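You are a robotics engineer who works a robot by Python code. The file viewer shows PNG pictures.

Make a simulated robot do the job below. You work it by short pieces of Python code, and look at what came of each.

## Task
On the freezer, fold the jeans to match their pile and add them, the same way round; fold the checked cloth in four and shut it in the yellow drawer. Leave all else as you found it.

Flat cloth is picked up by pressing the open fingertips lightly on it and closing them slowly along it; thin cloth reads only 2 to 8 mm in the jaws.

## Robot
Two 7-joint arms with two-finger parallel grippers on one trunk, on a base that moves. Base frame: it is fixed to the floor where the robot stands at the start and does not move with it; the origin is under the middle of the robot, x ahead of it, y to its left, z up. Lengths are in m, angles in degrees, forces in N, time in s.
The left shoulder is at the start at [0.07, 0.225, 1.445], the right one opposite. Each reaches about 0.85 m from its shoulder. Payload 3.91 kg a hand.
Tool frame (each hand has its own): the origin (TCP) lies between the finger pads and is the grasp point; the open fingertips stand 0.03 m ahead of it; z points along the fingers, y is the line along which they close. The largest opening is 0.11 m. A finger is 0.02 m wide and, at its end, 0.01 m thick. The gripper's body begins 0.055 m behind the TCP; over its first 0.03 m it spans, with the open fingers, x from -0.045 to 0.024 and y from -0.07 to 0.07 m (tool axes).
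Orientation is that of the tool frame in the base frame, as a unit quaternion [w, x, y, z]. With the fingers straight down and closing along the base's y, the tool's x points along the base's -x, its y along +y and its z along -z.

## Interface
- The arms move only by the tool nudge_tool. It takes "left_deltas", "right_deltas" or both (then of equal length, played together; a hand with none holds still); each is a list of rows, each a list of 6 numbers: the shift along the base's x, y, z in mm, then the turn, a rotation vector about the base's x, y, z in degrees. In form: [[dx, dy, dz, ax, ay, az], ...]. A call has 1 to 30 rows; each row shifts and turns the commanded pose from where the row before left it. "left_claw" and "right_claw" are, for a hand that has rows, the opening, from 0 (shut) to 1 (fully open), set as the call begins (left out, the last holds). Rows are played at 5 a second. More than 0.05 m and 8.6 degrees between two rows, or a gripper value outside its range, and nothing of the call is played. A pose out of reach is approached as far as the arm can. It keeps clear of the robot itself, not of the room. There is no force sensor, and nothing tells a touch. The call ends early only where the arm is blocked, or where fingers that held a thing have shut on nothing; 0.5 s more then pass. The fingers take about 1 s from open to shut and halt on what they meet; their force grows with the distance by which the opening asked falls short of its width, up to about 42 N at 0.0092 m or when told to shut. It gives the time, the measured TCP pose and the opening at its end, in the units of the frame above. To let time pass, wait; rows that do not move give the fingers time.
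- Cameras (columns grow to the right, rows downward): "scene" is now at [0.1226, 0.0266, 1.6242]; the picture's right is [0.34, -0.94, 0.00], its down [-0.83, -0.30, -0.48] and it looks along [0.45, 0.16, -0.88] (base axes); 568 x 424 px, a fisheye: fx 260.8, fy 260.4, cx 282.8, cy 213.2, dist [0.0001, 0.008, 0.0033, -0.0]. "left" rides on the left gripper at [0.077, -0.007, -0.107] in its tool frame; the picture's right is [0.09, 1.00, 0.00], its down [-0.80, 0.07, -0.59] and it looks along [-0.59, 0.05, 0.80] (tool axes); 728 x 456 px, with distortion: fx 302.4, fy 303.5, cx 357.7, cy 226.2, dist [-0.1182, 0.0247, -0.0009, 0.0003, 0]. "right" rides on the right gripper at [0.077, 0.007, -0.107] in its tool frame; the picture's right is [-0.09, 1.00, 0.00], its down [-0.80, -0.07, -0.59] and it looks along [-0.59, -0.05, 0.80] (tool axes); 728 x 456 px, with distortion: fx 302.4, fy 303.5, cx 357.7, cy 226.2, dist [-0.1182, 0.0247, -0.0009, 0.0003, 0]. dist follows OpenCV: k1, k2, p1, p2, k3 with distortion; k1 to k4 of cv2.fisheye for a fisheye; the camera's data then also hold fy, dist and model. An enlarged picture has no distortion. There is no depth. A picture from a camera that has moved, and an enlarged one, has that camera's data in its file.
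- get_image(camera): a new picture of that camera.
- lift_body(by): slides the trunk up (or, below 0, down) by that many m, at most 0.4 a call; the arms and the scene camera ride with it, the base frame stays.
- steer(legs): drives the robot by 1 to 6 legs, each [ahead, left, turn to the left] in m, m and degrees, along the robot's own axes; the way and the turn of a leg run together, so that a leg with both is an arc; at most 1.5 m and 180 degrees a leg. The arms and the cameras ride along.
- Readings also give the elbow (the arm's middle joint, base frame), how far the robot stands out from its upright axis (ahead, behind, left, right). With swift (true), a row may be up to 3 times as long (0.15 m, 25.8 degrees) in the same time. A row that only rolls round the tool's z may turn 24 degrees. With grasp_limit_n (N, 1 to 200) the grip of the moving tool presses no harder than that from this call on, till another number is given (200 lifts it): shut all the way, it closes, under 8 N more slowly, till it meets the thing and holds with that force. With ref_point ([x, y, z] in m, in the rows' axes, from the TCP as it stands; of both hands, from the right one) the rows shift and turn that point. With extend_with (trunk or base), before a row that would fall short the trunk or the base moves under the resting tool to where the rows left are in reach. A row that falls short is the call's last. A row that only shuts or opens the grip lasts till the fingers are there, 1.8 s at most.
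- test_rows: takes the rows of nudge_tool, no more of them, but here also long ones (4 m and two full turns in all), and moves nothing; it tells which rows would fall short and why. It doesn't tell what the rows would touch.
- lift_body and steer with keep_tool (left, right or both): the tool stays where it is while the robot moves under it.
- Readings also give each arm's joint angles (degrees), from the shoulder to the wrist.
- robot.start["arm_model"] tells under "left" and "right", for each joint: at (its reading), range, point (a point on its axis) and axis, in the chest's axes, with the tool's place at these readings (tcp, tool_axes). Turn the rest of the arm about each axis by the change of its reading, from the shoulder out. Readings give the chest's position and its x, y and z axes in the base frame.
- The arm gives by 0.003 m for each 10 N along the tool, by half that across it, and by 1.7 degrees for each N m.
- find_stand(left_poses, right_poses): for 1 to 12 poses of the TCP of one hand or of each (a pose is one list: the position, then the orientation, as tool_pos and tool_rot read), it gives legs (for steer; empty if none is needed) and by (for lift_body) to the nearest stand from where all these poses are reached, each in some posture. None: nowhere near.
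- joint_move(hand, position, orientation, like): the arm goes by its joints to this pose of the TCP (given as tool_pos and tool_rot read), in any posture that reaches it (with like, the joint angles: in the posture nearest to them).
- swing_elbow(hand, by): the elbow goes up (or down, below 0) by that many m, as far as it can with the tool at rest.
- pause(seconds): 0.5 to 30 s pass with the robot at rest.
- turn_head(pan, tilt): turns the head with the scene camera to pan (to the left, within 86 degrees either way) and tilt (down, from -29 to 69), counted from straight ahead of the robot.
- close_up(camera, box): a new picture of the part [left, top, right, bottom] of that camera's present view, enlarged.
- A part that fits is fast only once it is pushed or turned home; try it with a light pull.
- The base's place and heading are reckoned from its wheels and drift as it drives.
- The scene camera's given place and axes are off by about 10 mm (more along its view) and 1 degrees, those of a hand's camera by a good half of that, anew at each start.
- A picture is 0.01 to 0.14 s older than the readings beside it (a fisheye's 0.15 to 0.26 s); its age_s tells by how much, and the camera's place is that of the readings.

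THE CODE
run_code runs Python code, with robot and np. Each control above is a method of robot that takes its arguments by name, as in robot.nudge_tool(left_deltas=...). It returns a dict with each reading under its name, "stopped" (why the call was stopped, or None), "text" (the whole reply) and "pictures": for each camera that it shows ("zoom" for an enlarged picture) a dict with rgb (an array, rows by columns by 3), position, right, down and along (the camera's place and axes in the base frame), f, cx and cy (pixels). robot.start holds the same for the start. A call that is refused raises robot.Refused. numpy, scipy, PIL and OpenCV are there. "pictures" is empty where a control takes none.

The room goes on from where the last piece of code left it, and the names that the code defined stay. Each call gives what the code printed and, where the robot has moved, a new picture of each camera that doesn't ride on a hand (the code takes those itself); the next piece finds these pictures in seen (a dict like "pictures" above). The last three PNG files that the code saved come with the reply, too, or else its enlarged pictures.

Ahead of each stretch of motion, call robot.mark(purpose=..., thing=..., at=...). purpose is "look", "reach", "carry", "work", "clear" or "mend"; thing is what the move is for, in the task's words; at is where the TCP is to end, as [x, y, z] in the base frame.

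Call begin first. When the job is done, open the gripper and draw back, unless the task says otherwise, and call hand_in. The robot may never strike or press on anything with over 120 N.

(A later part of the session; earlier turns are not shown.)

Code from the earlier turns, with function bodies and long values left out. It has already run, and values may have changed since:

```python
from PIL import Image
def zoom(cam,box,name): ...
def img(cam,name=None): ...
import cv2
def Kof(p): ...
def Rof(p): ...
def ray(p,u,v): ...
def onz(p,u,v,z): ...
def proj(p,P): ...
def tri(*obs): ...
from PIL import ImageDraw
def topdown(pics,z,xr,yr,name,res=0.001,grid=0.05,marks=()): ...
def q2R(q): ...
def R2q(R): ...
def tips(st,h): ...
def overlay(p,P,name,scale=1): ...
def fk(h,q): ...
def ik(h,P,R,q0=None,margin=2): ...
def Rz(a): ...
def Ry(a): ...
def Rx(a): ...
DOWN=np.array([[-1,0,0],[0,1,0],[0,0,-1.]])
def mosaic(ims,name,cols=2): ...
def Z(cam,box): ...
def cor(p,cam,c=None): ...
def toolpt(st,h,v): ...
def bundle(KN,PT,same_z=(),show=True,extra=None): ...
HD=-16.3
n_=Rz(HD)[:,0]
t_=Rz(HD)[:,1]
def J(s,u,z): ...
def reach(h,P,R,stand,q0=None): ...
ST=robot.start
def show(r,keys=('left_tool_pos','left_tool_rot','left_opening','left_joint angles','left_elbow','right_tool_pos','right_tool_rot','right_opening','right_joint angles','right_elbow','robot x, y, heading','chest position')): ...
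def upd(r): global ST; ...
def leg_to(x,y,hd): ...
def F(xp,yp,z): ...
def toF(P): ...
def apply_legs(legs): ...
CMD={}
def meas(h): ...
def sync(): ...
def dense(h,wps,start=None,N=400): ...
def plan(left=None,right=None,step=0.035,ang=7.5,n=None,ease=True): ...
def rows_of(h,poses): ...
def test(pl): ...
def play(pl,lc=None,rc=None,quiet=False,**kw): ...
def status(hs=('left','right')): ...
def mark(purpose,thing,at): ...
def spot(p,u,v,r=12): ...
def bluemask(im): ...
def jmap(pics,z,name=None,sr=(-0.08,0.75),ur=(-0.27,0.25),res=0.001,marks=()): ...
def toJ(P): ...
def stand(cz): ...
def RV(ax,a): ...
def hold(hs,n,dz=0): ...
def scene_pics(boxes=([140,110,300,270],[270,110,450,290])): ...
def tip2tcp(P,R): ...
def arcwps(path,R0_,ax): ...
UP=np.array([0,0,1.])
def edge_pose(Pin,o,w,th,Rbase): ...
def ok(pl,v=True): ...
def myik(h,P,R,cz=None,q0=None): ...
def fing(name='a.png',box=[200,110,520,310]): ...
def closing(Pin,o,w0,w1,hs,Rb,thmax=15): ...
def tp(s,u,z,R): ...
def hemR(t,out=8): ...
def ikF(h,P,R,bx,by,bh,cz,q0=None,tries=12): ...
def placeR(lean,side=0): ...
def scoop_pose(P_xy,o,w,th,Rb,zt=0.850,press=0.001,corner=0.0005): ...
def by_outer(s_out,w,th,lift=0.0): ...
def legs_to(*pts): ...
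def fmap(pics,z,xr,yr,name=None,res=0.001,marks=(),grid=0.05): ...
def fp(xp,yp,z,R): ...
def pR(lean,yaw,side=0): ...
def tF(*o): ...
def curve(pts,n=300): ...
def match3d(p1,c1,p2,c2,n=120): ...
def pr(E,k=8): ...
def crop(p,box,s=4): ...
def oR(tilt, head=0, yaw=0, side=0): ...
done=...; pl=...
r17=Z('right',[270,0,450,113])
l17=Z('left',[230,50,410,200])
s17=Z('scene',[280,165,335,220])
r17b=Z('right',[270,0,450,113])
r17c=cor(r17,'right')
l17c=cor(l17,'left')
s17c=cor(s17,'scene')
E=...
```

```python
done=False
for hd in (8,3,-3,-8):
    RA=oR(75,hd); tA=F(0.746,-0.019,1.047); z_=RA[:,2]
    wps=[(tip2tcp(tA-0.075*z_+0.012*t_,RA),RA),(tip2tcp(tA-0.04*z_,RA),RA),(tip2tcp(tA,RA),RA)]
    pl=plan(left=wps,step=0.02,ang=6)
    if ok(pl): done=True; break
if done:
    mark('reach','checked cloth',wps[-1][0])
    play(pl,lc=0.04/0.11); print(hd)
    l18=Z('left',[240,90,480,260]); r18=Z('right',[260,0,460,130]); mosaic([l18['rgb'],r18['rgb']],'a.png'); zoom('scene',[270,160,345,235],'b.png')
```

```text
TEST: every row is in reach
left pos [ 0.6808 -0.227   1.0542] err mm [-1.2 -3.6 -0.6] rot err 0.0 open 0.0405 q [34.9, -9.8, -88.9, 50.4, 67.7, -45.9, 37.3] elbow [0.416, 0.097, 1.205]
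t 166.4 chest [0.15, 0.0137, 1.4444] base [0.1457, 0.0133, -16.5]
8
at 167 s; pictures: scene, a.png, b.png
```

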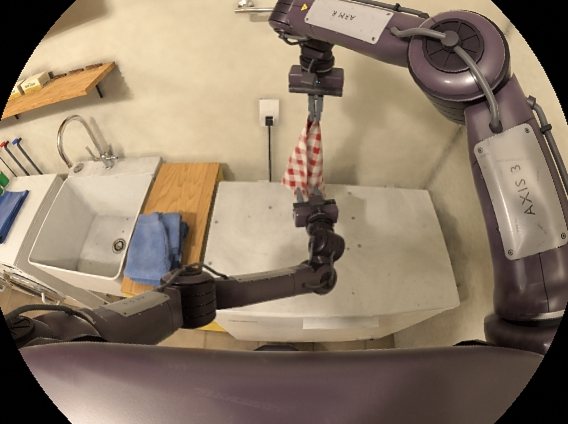

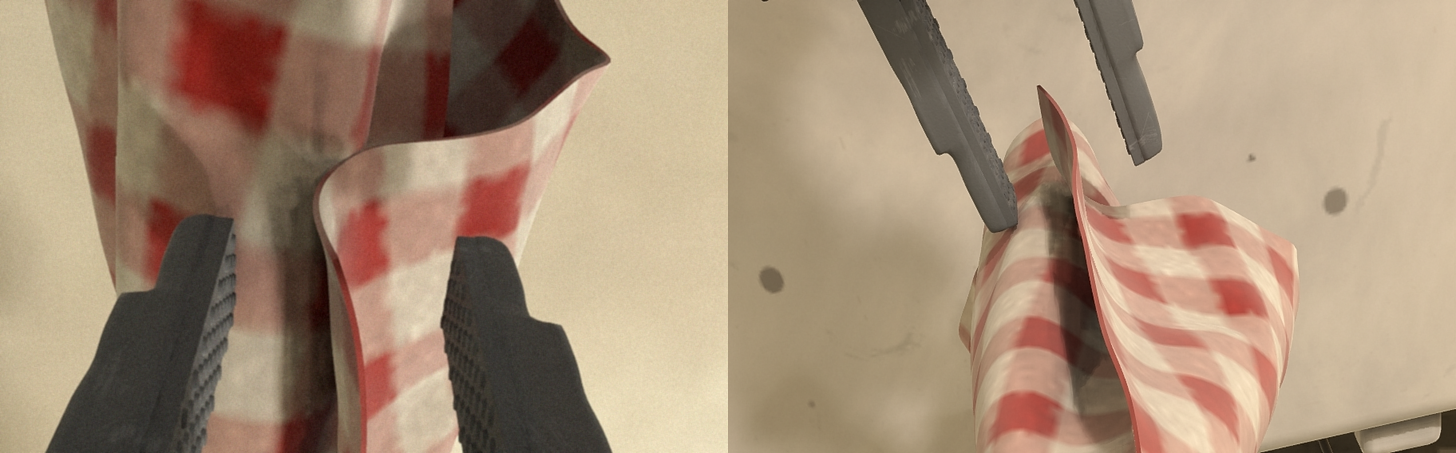

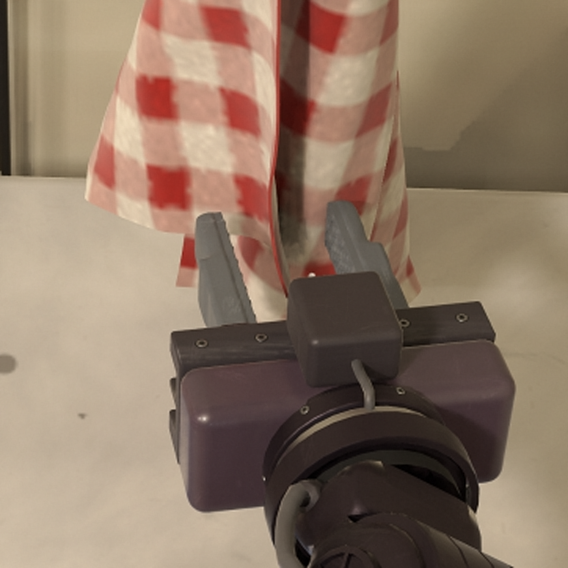

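```python
mark('work','checked cloth',F(0.68,0.165,1.23))
play({'left':[CMD['left']]*2},lc=0,grasp_limit_n=30)
ims=[Z('left',[240,90,480,260])['rgb']]
YC=0.05
def both(xp,z,half,tilt,yc=None,inl=12):
    yc=YC if yc is None else yc
    return fp(xp,yc+half,z,oR(tilt,0,-90,inl)), fp(xp,yc-half,z,oR(tilt,0,90,0))
print(oR(0,0,-90,12)[:,2]@t_, oR(0,0,-90)[:,0]@t_)
if ST['left_opening']>0.0012:
    eL,eR=both(0.70,1.225,0.115,45)
    wl=[fp(0.735,0.04,1.08,oR(70,6,-22,3)),fp(0.715,0.12,1.16,oR(58,3,-58,8)),eL]
    wr=[fp(0.76,-0.03,1.265,Rz(35)@pR(-8,-100,6)),fp(0.725,-0.05,1.25,oR(24,0,58,2)),eR]
    pl=plan(left=wl,right=wr,step=0.025,ang=6.5)
    print([round(float(np.linalg.norm((a[0]+.03*a[1][:,2])-(b[0]+.03*b[1][:,2]))),3) for a,b in zip(pl['left'],pl['right'])])
    if ok(pl):
        play(pl); r=upd(robot.pause(seconds=1.0))
        s19=zoom('scene',[190,80,390,280],'b.png'); mosaic([img('left')['rgb'],img('right')['rgb']],'c.png')
mosaic(ims,'a.png',cols=1)
```

```text
left pos [ 0.6812 -0.2267  1.0553] err mm [-0.8 -3.3  0.5] rot err 0.1 open 0.0021 q [35.0, -9.6, -88.7, 50.8, 67.8, -46.0, 36.9] elbow [0.416, 0.097, 1.205]
t 169.9 chest [0.15, 0.0138, 1.4444] base [0.1457, 0.0132, -16.5]
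0.2079116908177593 0.9999999999999999
[0.223, 0.219, 0.215, 0.209, 0.204, 0.2, 0.196, 0.192, 0.189, 0.188, 0.189, 0.191, 0.195, 0.201, 0.207, 0.214, 0.221, 0.227, 0.23]
TEST: every row is in reach
left pos [ 0.6962 -0.0406  1.2463] err mm [-0.3 -2.3  0.6] rot err 0.2 open 0.0021 q [47.9, 30.1, -66.8, 115.3, 43.8, -103.4, -65.7] elbow [0.509, 0.283, 1.269]
right pos [ 0.633  -0.2561  1.2452] err mm [-0.3 -3.2 -1. ] rot err 0.5 open 0.0025 q [122.7, 32.4, -125.5, 119.4, -55.7, -28.8, 81.4] elbow [0.322, -0.425, 1.575]
t 175.0 chest [0.1494, 0.0143, 1.4429] base [0.1457, 0.0132, -16.5]
at 176 s; pictures: scene, b.png, c.png, a.png
```

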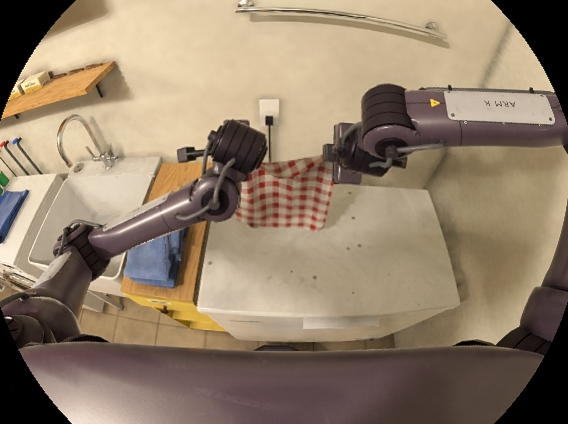

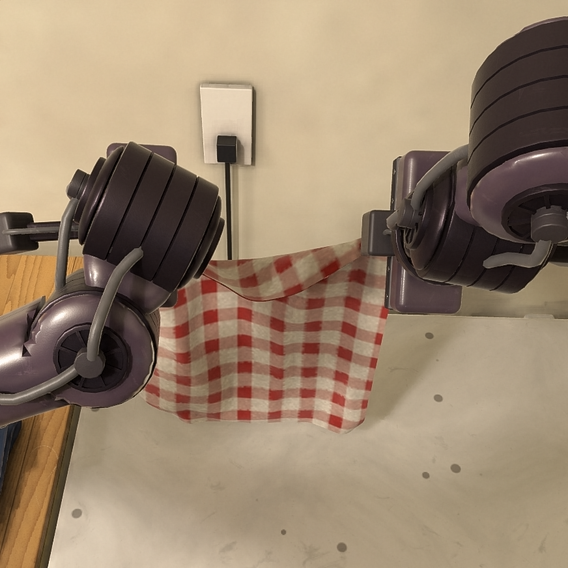

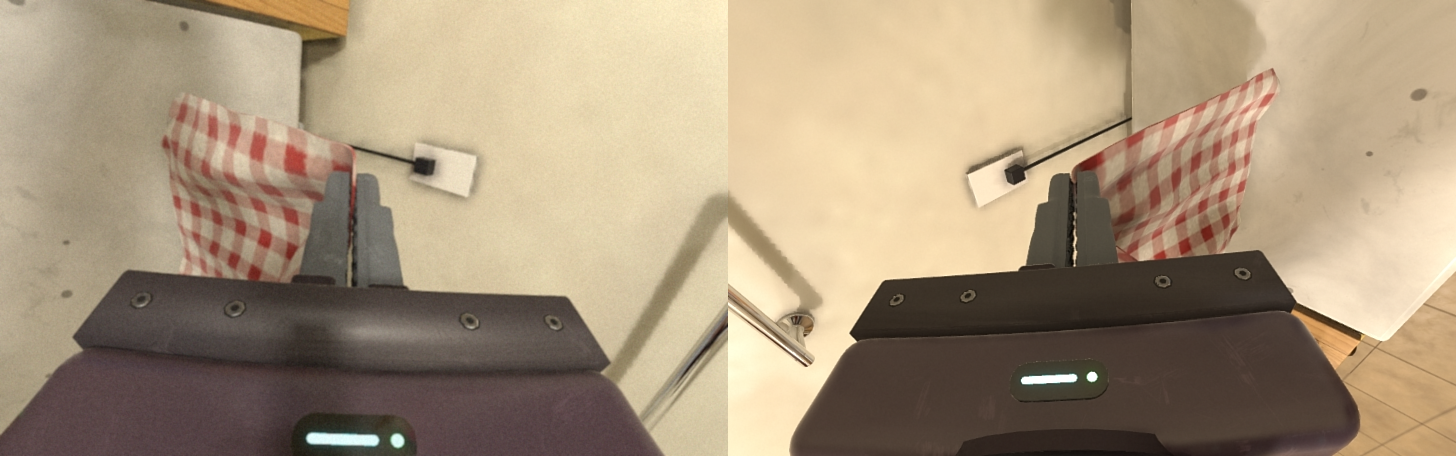

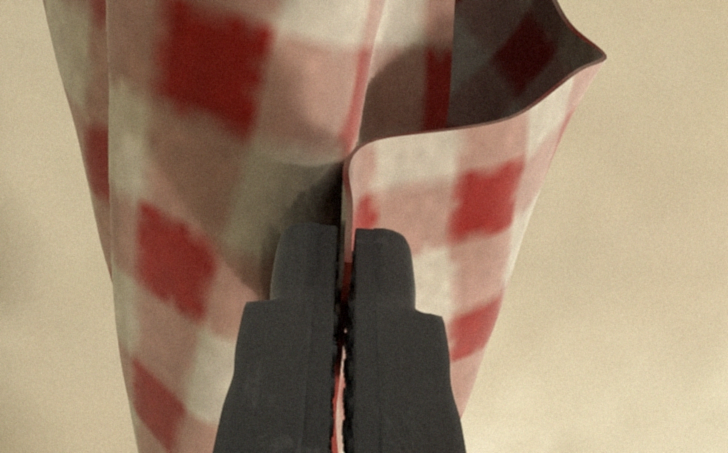

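```python
l19=Z('left',[140,70,380,220]); r19=Z('right',[330,50,570,200]); s19=Z('scene',[225,140,345,260])
mosaic([l19['rgb'],r19['rgb']],'a.png'); Image.fromarray(s19['rgb']).save('b.png')
# front view on the hanging plane
def vmap(p,xp,yr,zr,name=None,res=0.0006):
    ys=np.arange(yr[1],yr[0],-res); zs=np.arange(zr[1],zr[0],-res); Zz,Y=np.meshgrid(zs,ys,indexing='ij')
    P=xp*n_+Y.reshape(-1,1)*t_; P[:,2]=Zz.ravel(); uv=proj(p,P).reshape(Y.shape+(2,)).astype(np.float32)
    I=Image.fromarray(cv2.remap(np.ascontiguousarray(p['rgb']),uv[...,0],uv[...,1],cv2.INTER_CUBIC)); D=ImageDraw.Draw(I,'RGBA')
    for z in np.arange(np.ceil(zr[0]/.05)*.05,zr[1],.05): r=(zr[1]-z)/res; D.line([(0,r),(I.width,r)],fill=(0,255,255,90)); D.text((2,r-10),'%.2f'%z,fill=(0,0,255,255))
    for y in np.arange(np.ceil(yr[0]/.05)*.05,yr[1],.05): c=(yr[1]-y)/res; D.line([(c,0),(c,I.height)],fill=(0,255,255,90)); D.text((c+2,2),'%.2f'%y,fill=(0,0,255,255))
    if name: I.save(name)
    return np.array(I)
vmap(cor(s19,'scene'),0.70,(-0.15,0.25),(0.85,1.28),'c.png');
```

```text
at 176 s; pictures: a.png, b.png, c.png
```

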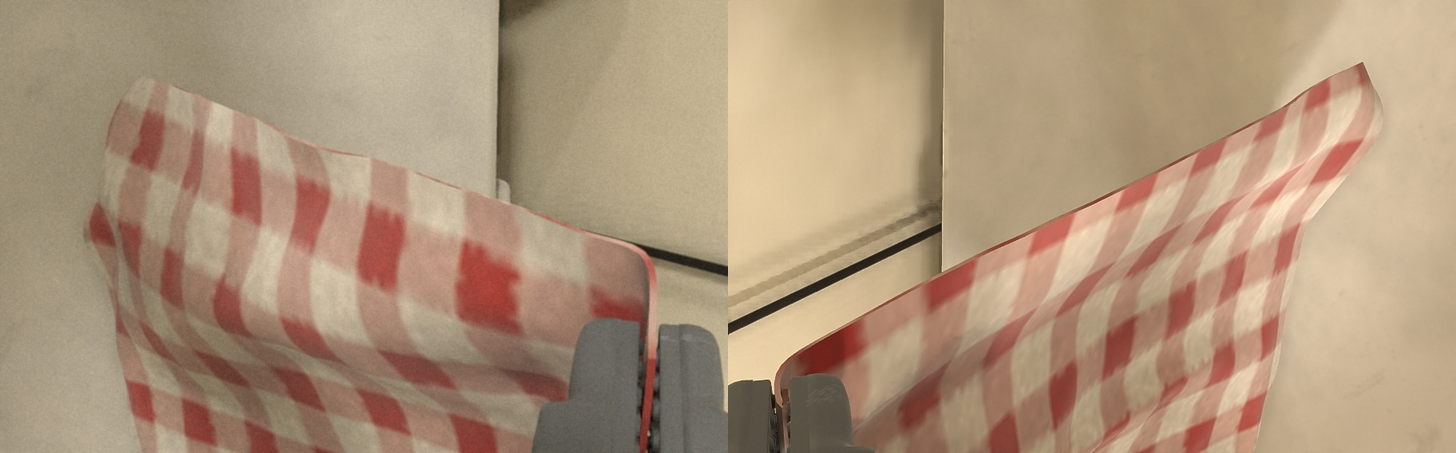

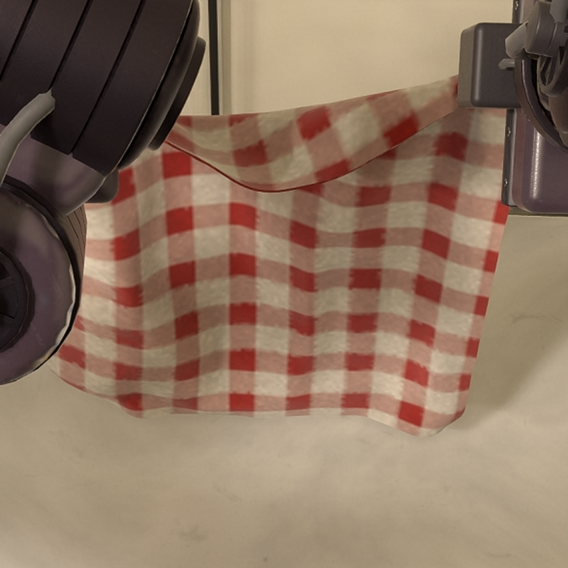

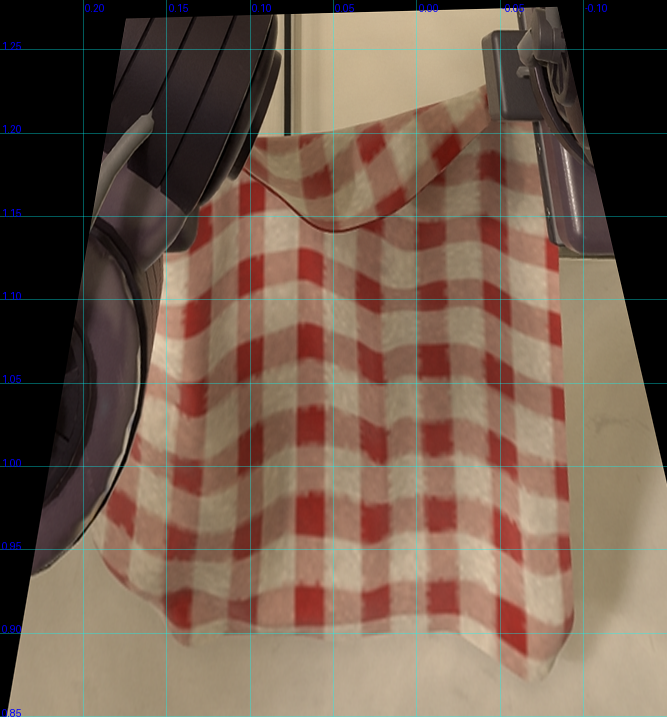

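```python
eL,eR=both(0.64,1.225,0.137,45,inl=8)
pl=plan(left=[eL],right=[eR],step=0.018)
if ok(pl):
    play(pl); r=upd(robot.pause(seconds=1.0))
    s19=Z('scene',[210,130,360,290]); Image.fromarray(s19['rgb']).save('b.png'); L19=img('left');R19=img('right'); mosaic([L19['rgb'],R19['rgb']],'a.png')
    vmap(cor(s19,'scene'),0.645,(-0.17,0.27),(0.83,1.28),'c.png')
```

```text
TEST: every row is in reach
left pos [ 0.6441 -0.0012  1.2466] err mm [-1.3 -2.9  0.6] rot err 0.3 open 0.0021 q [43.6, 40.5, -68.5, 130.3, 46.8, -103.2, -64.0] elbow [0.49, 0.337, 1.275]
right pos [ 0.5689 -0.26    1.2457] err mm [-0.6 -2.8 -0.5] rot err 0.5 open 0.0025 q [125.6, 39.0, -125.9, 132.4, -60.7, -32.8, 87.1] elbow [0.293, -0.446, 1.576]
t 177.9 chest [0.1482, 0.0149, 1.4433] base [0.1457, 0.0133, -16.5]
at 180 s; pictures: scene, b.png, a.png, c.png
```

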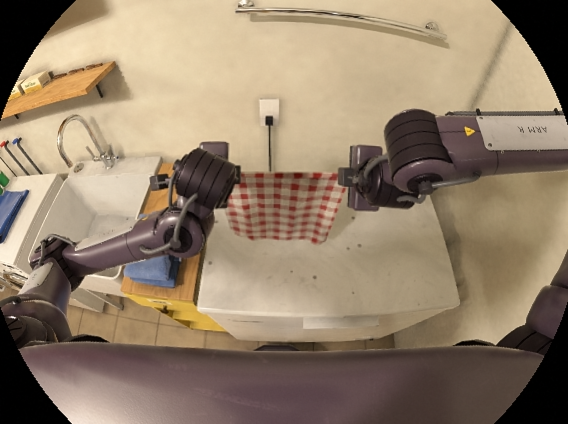

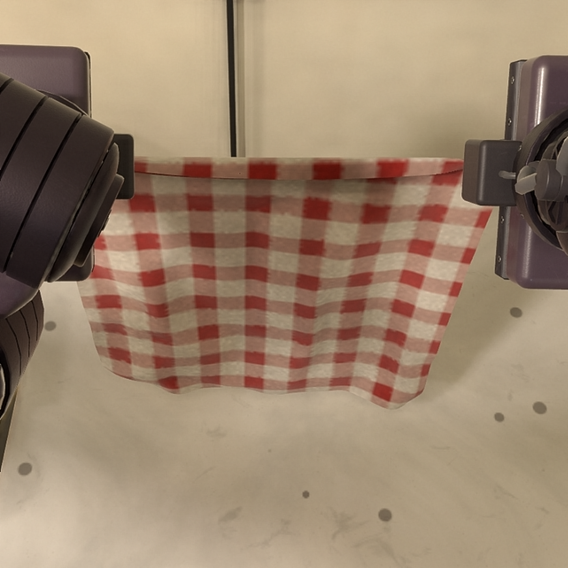

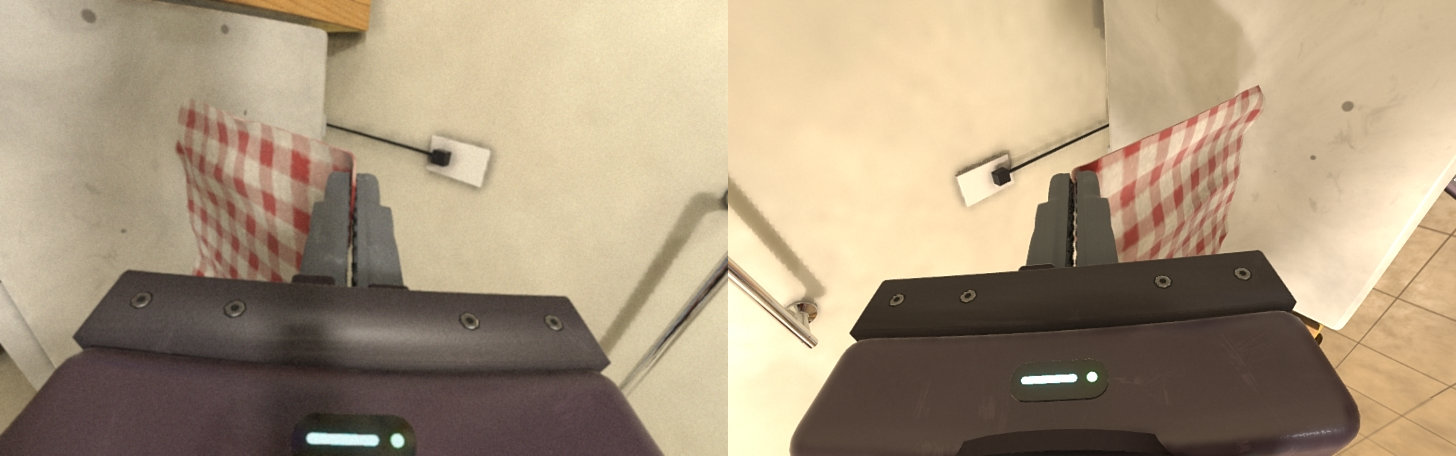

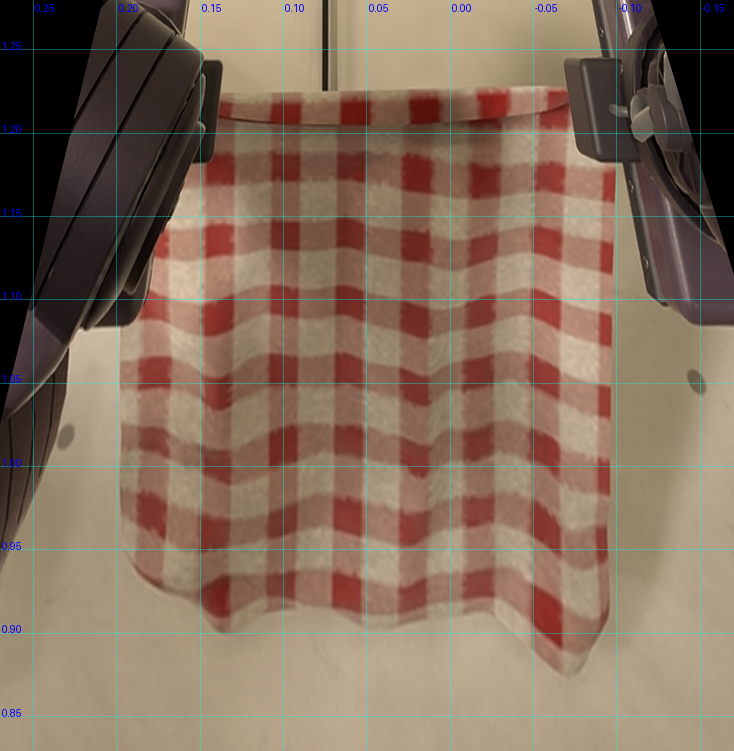

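```python
pts=[(0.612,1.19,42),(0.612,1.155,40),(0.675,1.095,38),(0.76,1.025,36),(0.84,0.985,36)]
B_=[both(x,z,0.139,t,inl=6) for x,z,t in pts]
pl=plan(left=[b[0] for b in B_],right=[b[1] for b in B_],step=0.022)
if ok(pl):
    mark('work','checked cloth',B_[-1][0][0])
    play(pl)
    s20=Z('scene',[200,150,370,320]); Image.fromarray(s20['rgb']).save('b.png'); L20=img('left');R20=img('right'); mosaic([L20['rgb'],R20['rgb']],'a.png')
    fmap([cor(s20,'scene')],0.853,(0.5,0.95),(-0.2,0.3),'c.png',res=0.0006)
```

```text
TEST: every row is in reach
left pos [ 0.8394 -0.0563  1.0096] err mm [-2.2 -3.9  0.5] rot err 0.5 open 0.0021 q [27.8, -4.1, -19.2, 61.8, 21.5, -55.1, -89.1] elbow [0.416, 0.141, 1.187]
right pos [ 0.7632 -0.3178  1.0083] err mm [-1.1 -1.6 -1. ] rot err 0.6 open 0.0025 q [81.5, 19.1, -121.7, 62.0, -30.5, -18.2, 45.3] elbow [0.396, -0.379, 1.39]
t 184.5 chest [0.1505, 0.0137, 1.4427] base [0.1457, 0.0132, -16.5]
at 185 s; pictures: scene, b.png, a.png, c.png
```

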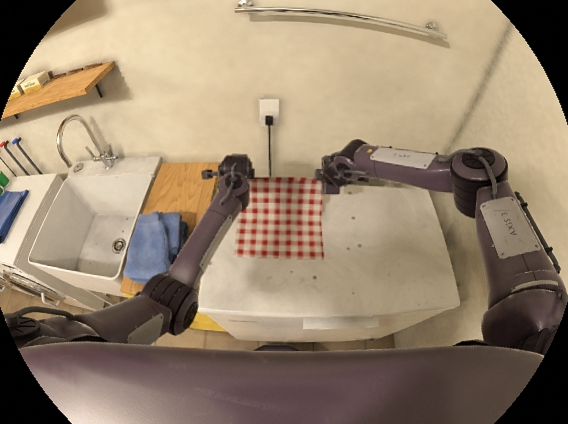

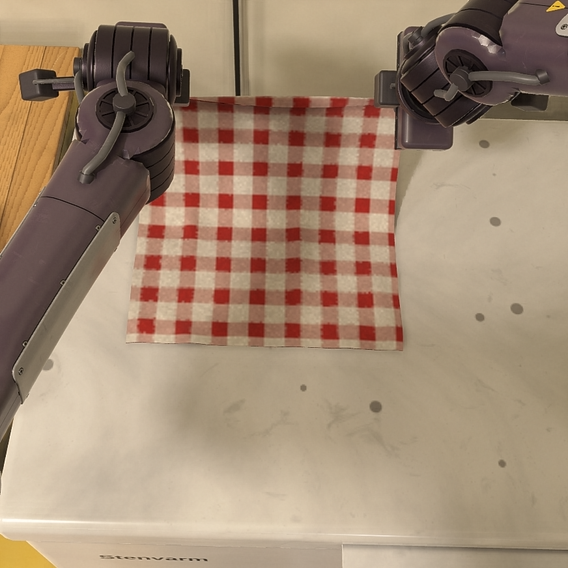

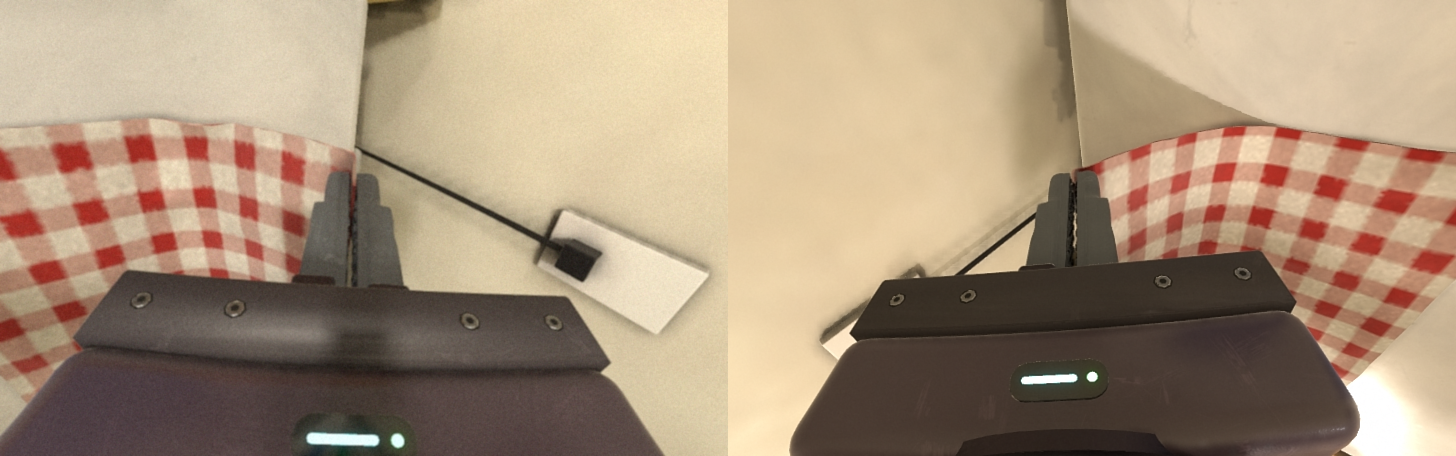

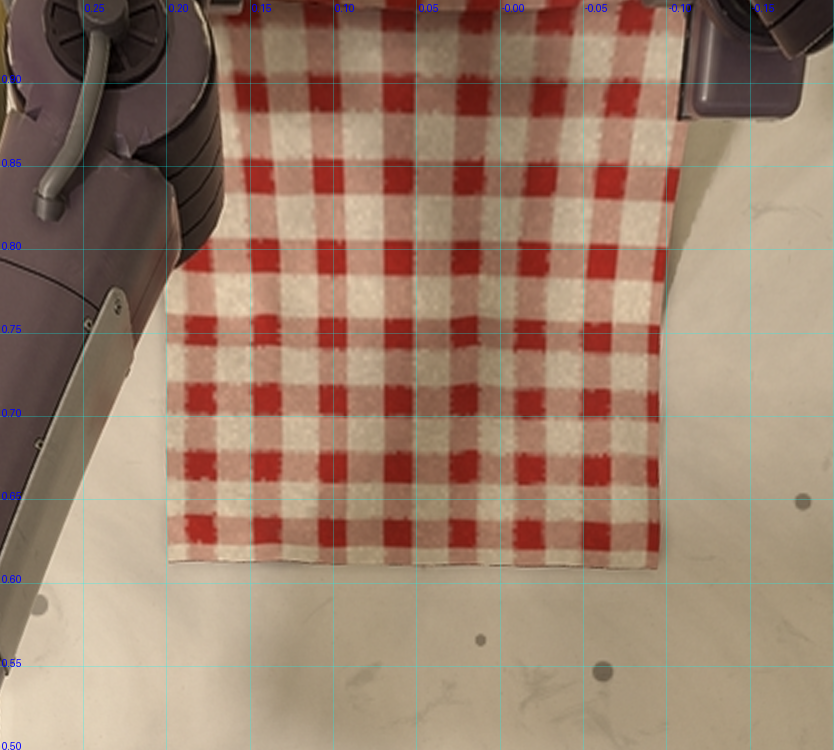

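```python
pts=[(0.80,0.988,37),(0.755,0.982,38),(0.705,0.957,39),(0.666,0.917,40),(0.646,0.883,40),(0.640,0.866,40)]
B_=[both(x,z,0.139,t,inl=6) for x,z,t in pts]
pl=plan(left=[b[0] for b in B_],right=[b[1] for b in B_],step=0.022)
if ok(pl):
    mark('work','checked cloth',B_[-1][0][0])
    play(pl)
    s20=Z('scene',[200,170,370,340]); Image.fromarray(s20['rgb']).save('b.png'); L20=img('left');R20=img('right'); mosaic([L20['rgb'],R20['rgb']],'a.png')
    a=dict(z=0.855,xr=(0.55,0.85),yr=(-0.15,0.25),res=0.0008)
    mosaic([fmap([cor(s20,'scene')],**a),fmap([cor(L20,'left')],**a),fmap([cor(R20,'right')],**a)],'c.png',cols=3)
```

```text
TEST: every row is in reach
left pos [0.6457 0.0009 0.8898] err mm [-2.3 -3.2  0.9] rot err 0.3 open 0.0021 q [-7.1, 4.1, -28.6, 83.3, 30.0, -37.2, -85.5] elbow [0.26, 0.229, 1.144]
right pos [ 0.5695 -0.2613  0.8889] err mm [-1.3 -1.7 -0.1] rot err 0.7 open 0.0025 q [63.5, 31.3, -127.9, 87.0, -1.3, -47.9, 32.7] elbow [0.328, -0.422, 1.315]
t 188.0 chest [0.1481, 0.0144, 1.4441] base [0.1457, 0.0133, -16.5]
at 188 s; pictures: scene, b.png, a.png, c.png
```

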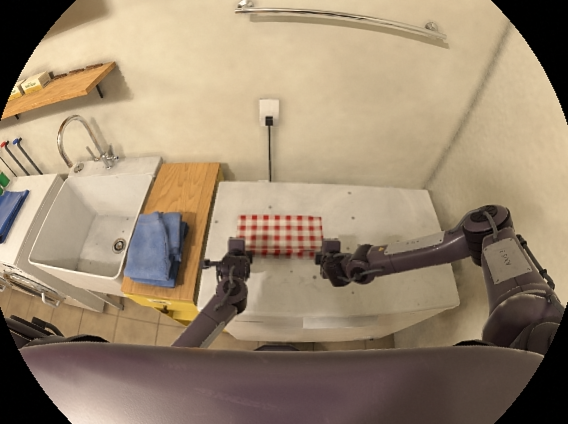

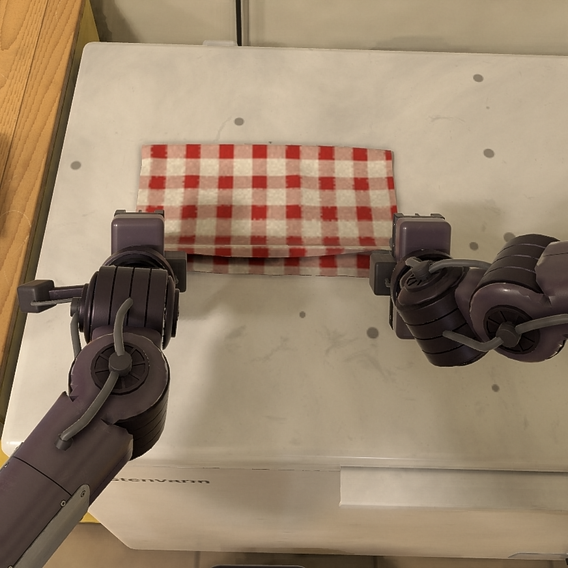

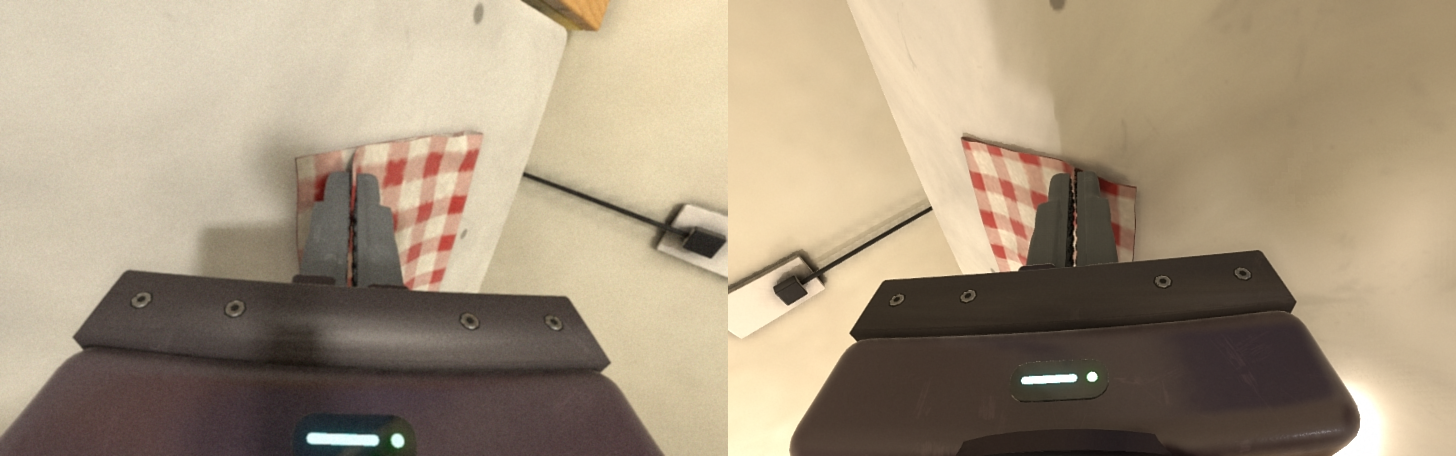

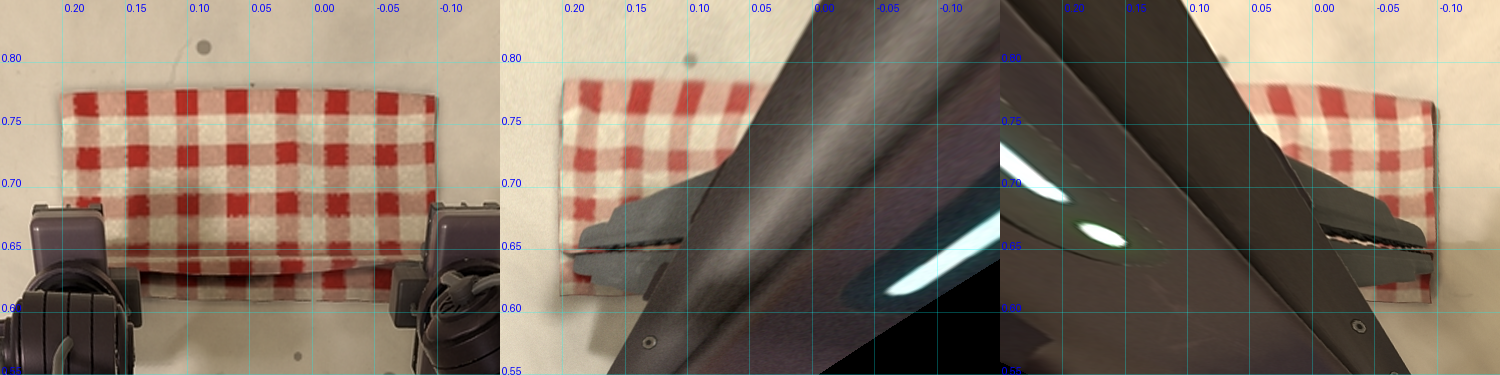

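```python
zoom('scene',[245,220,320,295],'a.png'); mosaic([Z('left',[270,130,430,290])['rgb'],Z('right',[290,130,450,290])['rgb']],'b.png')
```

```text
at 188 s; pictures: a.png, b.png
```

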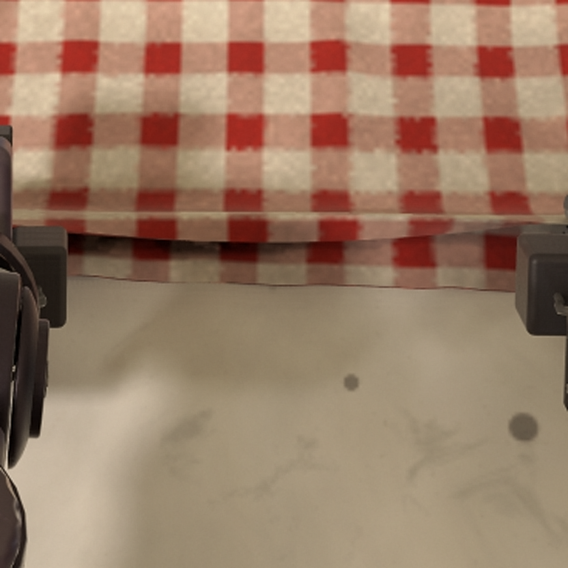

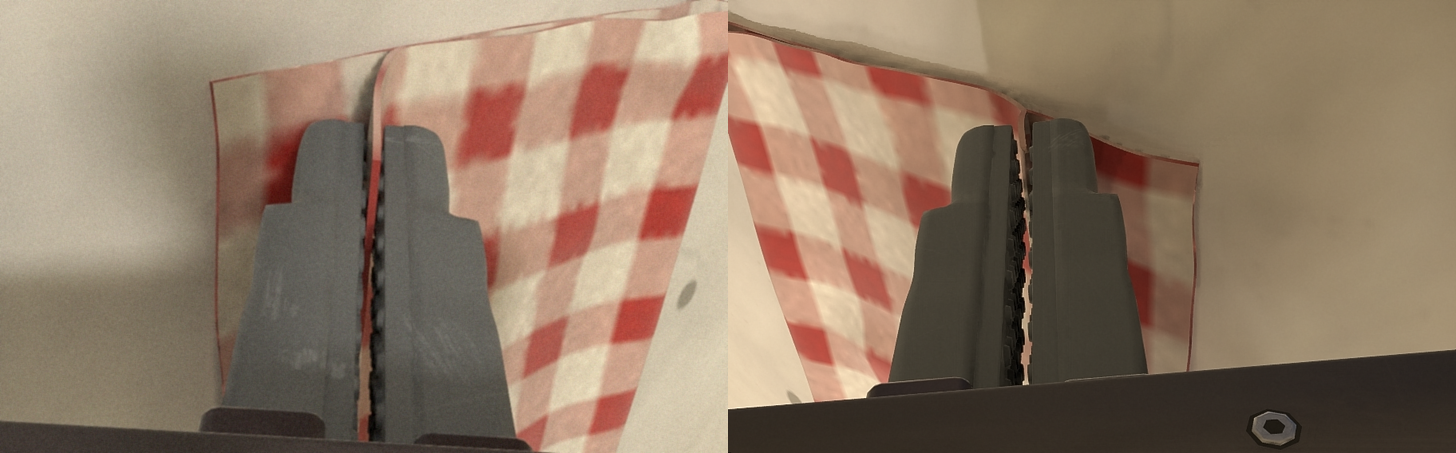

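```python
B_=[both(0.643,0.863,0.1375,40,inl=6),both(0.647,0.8615,0.1365,39,inl=6)]
play({'left':[b[0] for b in B_],'right':[b[1] for b in B_]},quiet=True)
mark('clear','checked cloth',F(0.60,0.19,0.96))
B_=[both(0.647,0.864,0.1365,36,inl=6),both(0.646,0.868,0.1365,32,inl=6),both(0.642,0.874,0.137,29,inl=6),both(0.632,0.888,0.139,27,inl=5),both(0.622,0.908,0.143,25,inl=3),both(0.617,0.93,0.15,23,inl=0)]
pl={'left':[b[0] for b in B_],'right':[b[1] for b in B_]}
if ok(pl):
    play(pl,lc=0.3,rc=0.3)
    s20=Z('scene',[215,190,345,320]); Image.fromarray(s20['rgb']).save('b.png'); L20=img('left');R20=img('right'); mosaic([L20['rgb'],R20['rgb']],'a.png')
    a=dict(z=0.855,xr=(0.55,0.85),yr=(-0.15,0.25),res=0.0008)
    mosaic([fmap([cor(s20,'scene')],**a),fmap([cor(L20,'left')],**a),fmap([cor(R20,'right')],**a)],'c.png',cols=3)
```

```text
TEST: every row is in reach
left pos [0.6357 0.0196 0.9587] err mm [-1.4 -2.5  1.1] rot err 0.2 open 0.0329 q [-8.0, 2.1, -18.1, 100.1, 20.7, -68.4, -92.5] elbow [0.254, 0.223, 1.145]
right pos [ 0.5515 -0.2691  0.9569] err mm [-1.4 -3.2 -0.7] rot err 0.5 open 0.0336 q [68.8, 40.8, -110.7, 98.3, -39.9, -38.1, 45.7] elbow [0.306, -0.457, 1.351]
t 190.8 chest [0.1481, 0.014, 1.4441] base [0.1457, 0.0132, -16.5]
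at 191 s; pictures: scene, b.png, a.png, c.png
```

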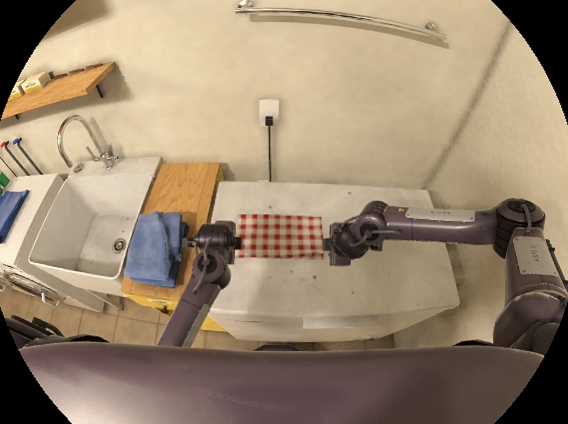

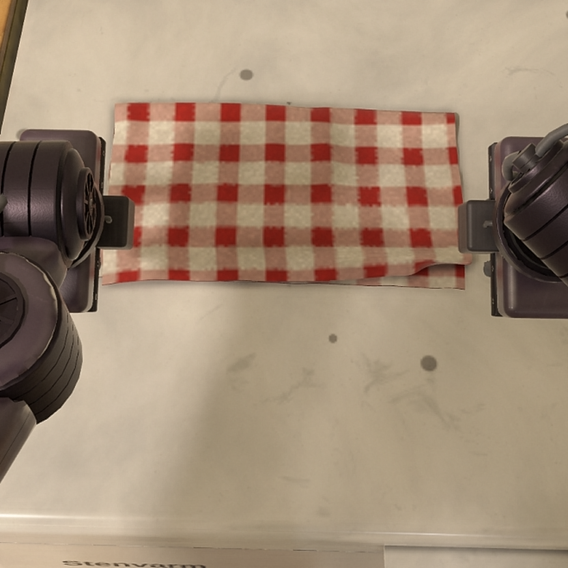

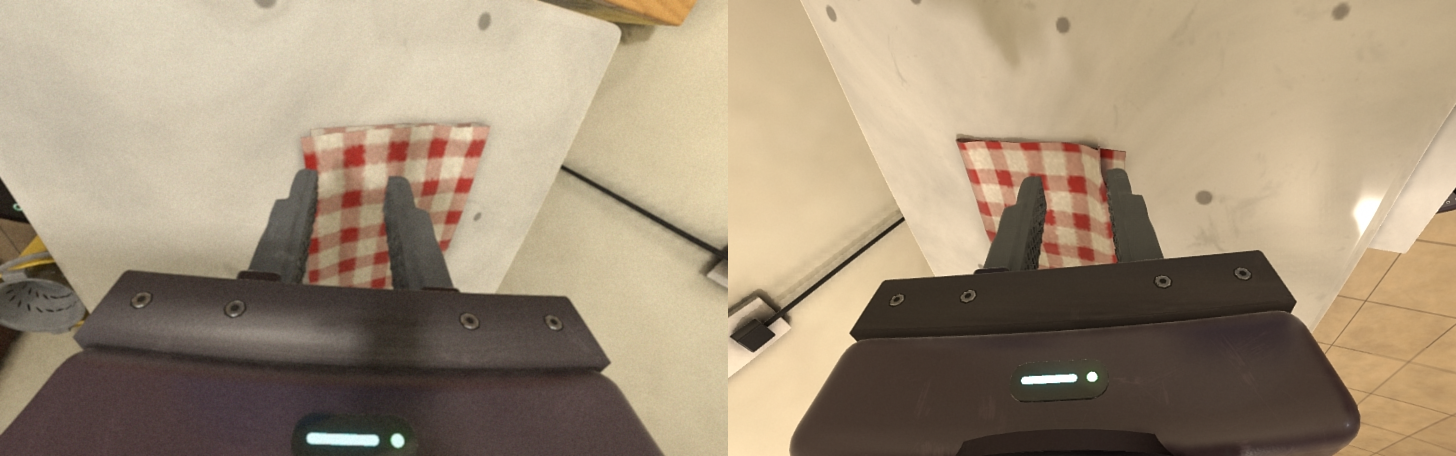

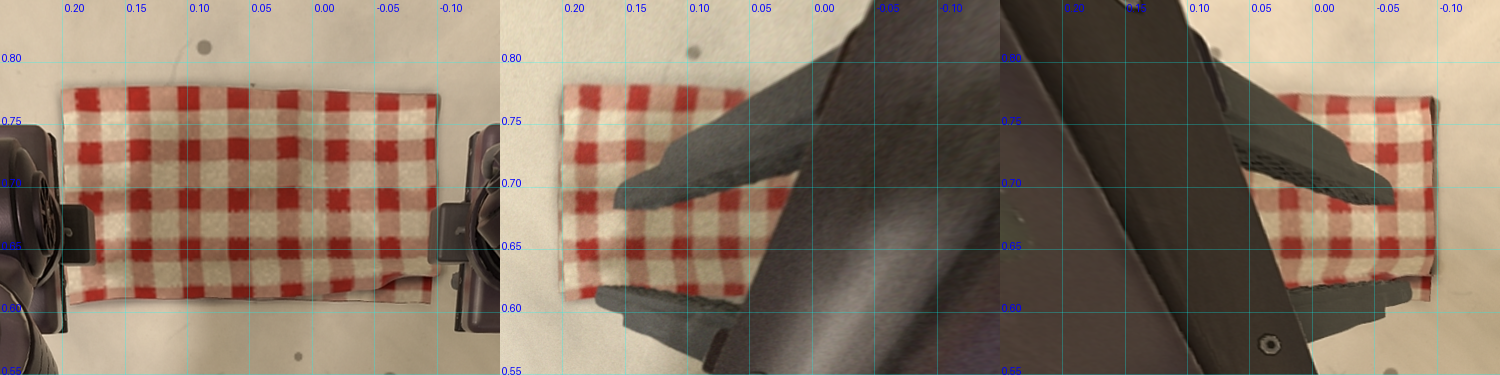

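```python
s21=zoom('scene',[295,228,340,273],'a.png'); r21=zoom('right',[320,110,440,190],'b.png')
```

```text
at 191 s; pictures: a.png, b.png
```

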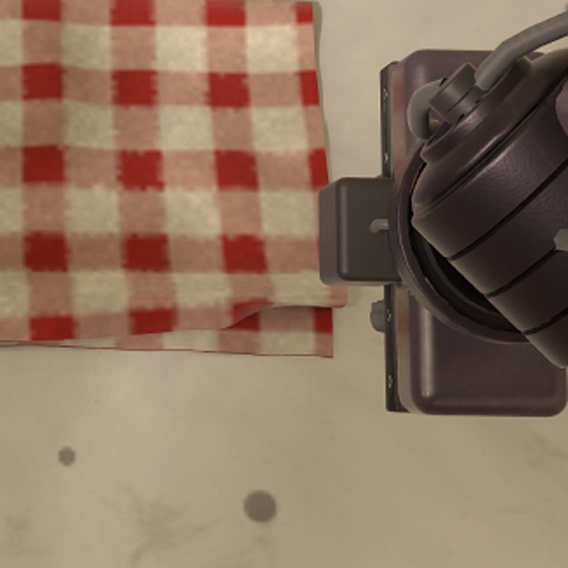

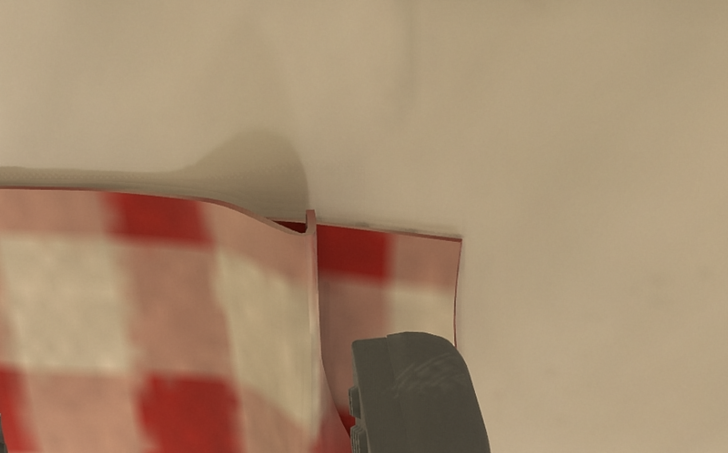

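```python
r=upd(robot.lift_body(by=-0.10,keep_tool='both')); print(r['stopped']); status(); sync()
RF=Rz(HD)@DOWN
def RFo(out): return RV(-t_,out)@RF
print(RFo(10)[:,2]@n_)
PinC=F(0.69,-0.062,0.854)
hC=edge_pose(PinC+0.025*UP,-t_,0.04,5,RFo(4))
preK=fp(0.385,0.46,0.775,oR(55))
wl=[fp(0.50,0.25,0.955,oR(26,0,-62)),fp(0.385,0.37,0.92,oR(38,0,-28)),fp(0.355,0.45,0.83,oR(50,0,-5)),preK]
wr=[fp(0.64,-0.105,0.935,oR(17,0,65)),fp(0.665,-0.098,0.925,oR(11,0,38)),(hC[0]+0.02*UP,Rz(12)@hC[1]),hC]
pl=plan(left=wl,right=wr,step=0.04,ang=8)
if ok(pl):
    mark('reach','checked cloth',hC[0]-0.025*UP)
    play(pl,lc=0.6,rc=0.04/0.11)
    L22=img('left');R22=img('right'); mosaic([L22['rgb'],R22['rgb']],'a.png')
    fmap([cor(R22,'right')],0.854,(0.58,0.82),(-0.16,0.1),'b.png',res=0.0005)
    s22=zoom('scene',[120,240,260,380],'c.png')
```

```text
None
left pos [0.6358 0.0195 0.9591] err mm [-1.3 -2.6  1.5] rot err 0.2 open 0.0329 q [-2.8, 10.2, -24.6, 113.6, 27.5, -85.4, -90.9] elbow [0.291, 0.254, 1.049]
right pos [ 0.5517 -0.2686  0.9578] err mm [-1.2 -2.7  0.2] rot err 0.5 open 0.0336 q [78.2, 45.7, -103.9, 110.8, -58.7, -35.6, 57.8] elbow [0.298, -0.474, 1.296]
t 192.8 chest [0.1478, 0.0144, 1.3461] base [0.1457, 0.0133, -16.5]
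0.17364817766693028
TEST: left hand would fall short: row 6, 7 (row 6: joint 4 at its end (1 is at the shoulder); short by 0.01 m and 2.0 degrees; another posture of the arm reaches the last pose; with extend_with the robot looks for a place from which the rows are in reach)
at 193 s; pictures: scene
```

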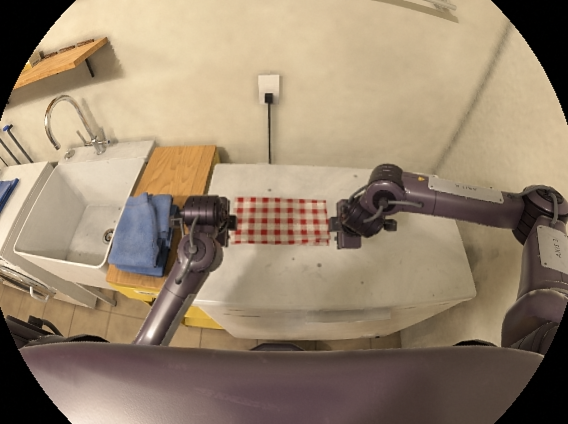

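```python
preK=fp(0.385,0.46,0.778,oR(50))
wl=[fp(0.51,0.24,0.925,oR(15,0,-62)),fp(0.39,0.36,0.885,oR(20,0,-30)),fp(0.36,0.45,0.815,oR(38,0,-6)),preK]
pl=plan(left=wl,right=wr,step=0.04,ang=8)
if ok(pl):
    mark('reach','checked cloth',hC[0]-0.025*UP)
    play(pl,lc=0.6,rc=0.04/0.11)
    L22=img('left');R22=img('right'); mosaic([L22['rgb'],R22['rgb']],'a.png')
    fmap([cor(R22,'right')],0.854,(0.58,0.82),(-0.16,0.1),'b.png',res=0.0005)
    s22=zoom('scene',[100,240,240,380],'c.png')
```

```text
TEST: every row is in reach
left pos [0.477  0.3393 0.796 ] err mm [ 0.4 -0.6 -1.3] rot err 0.5 open 0.066 q [-39.5, -9.4, 48.3, 95.5, -48.0, -4.4, -5.1] elbow [0.093, 0.23, 1.106]
right pos [ 0.6362 -0.2738  0.9067] err mm [-0.3  0.4 -0.4] rot err 0.4 open 0.0405 q [66.9, 26.9, -84.7, 66.9, -70.4, -14.7, 125.1] elbow [0.357, -0.405, 1.238]
t 198.6 chest [0.1469, 0.0157, 1.3441] base [0.1457, 0.0133, -16.5]
at 199 s; pictures: scene, a.png, b.png, c.png
```

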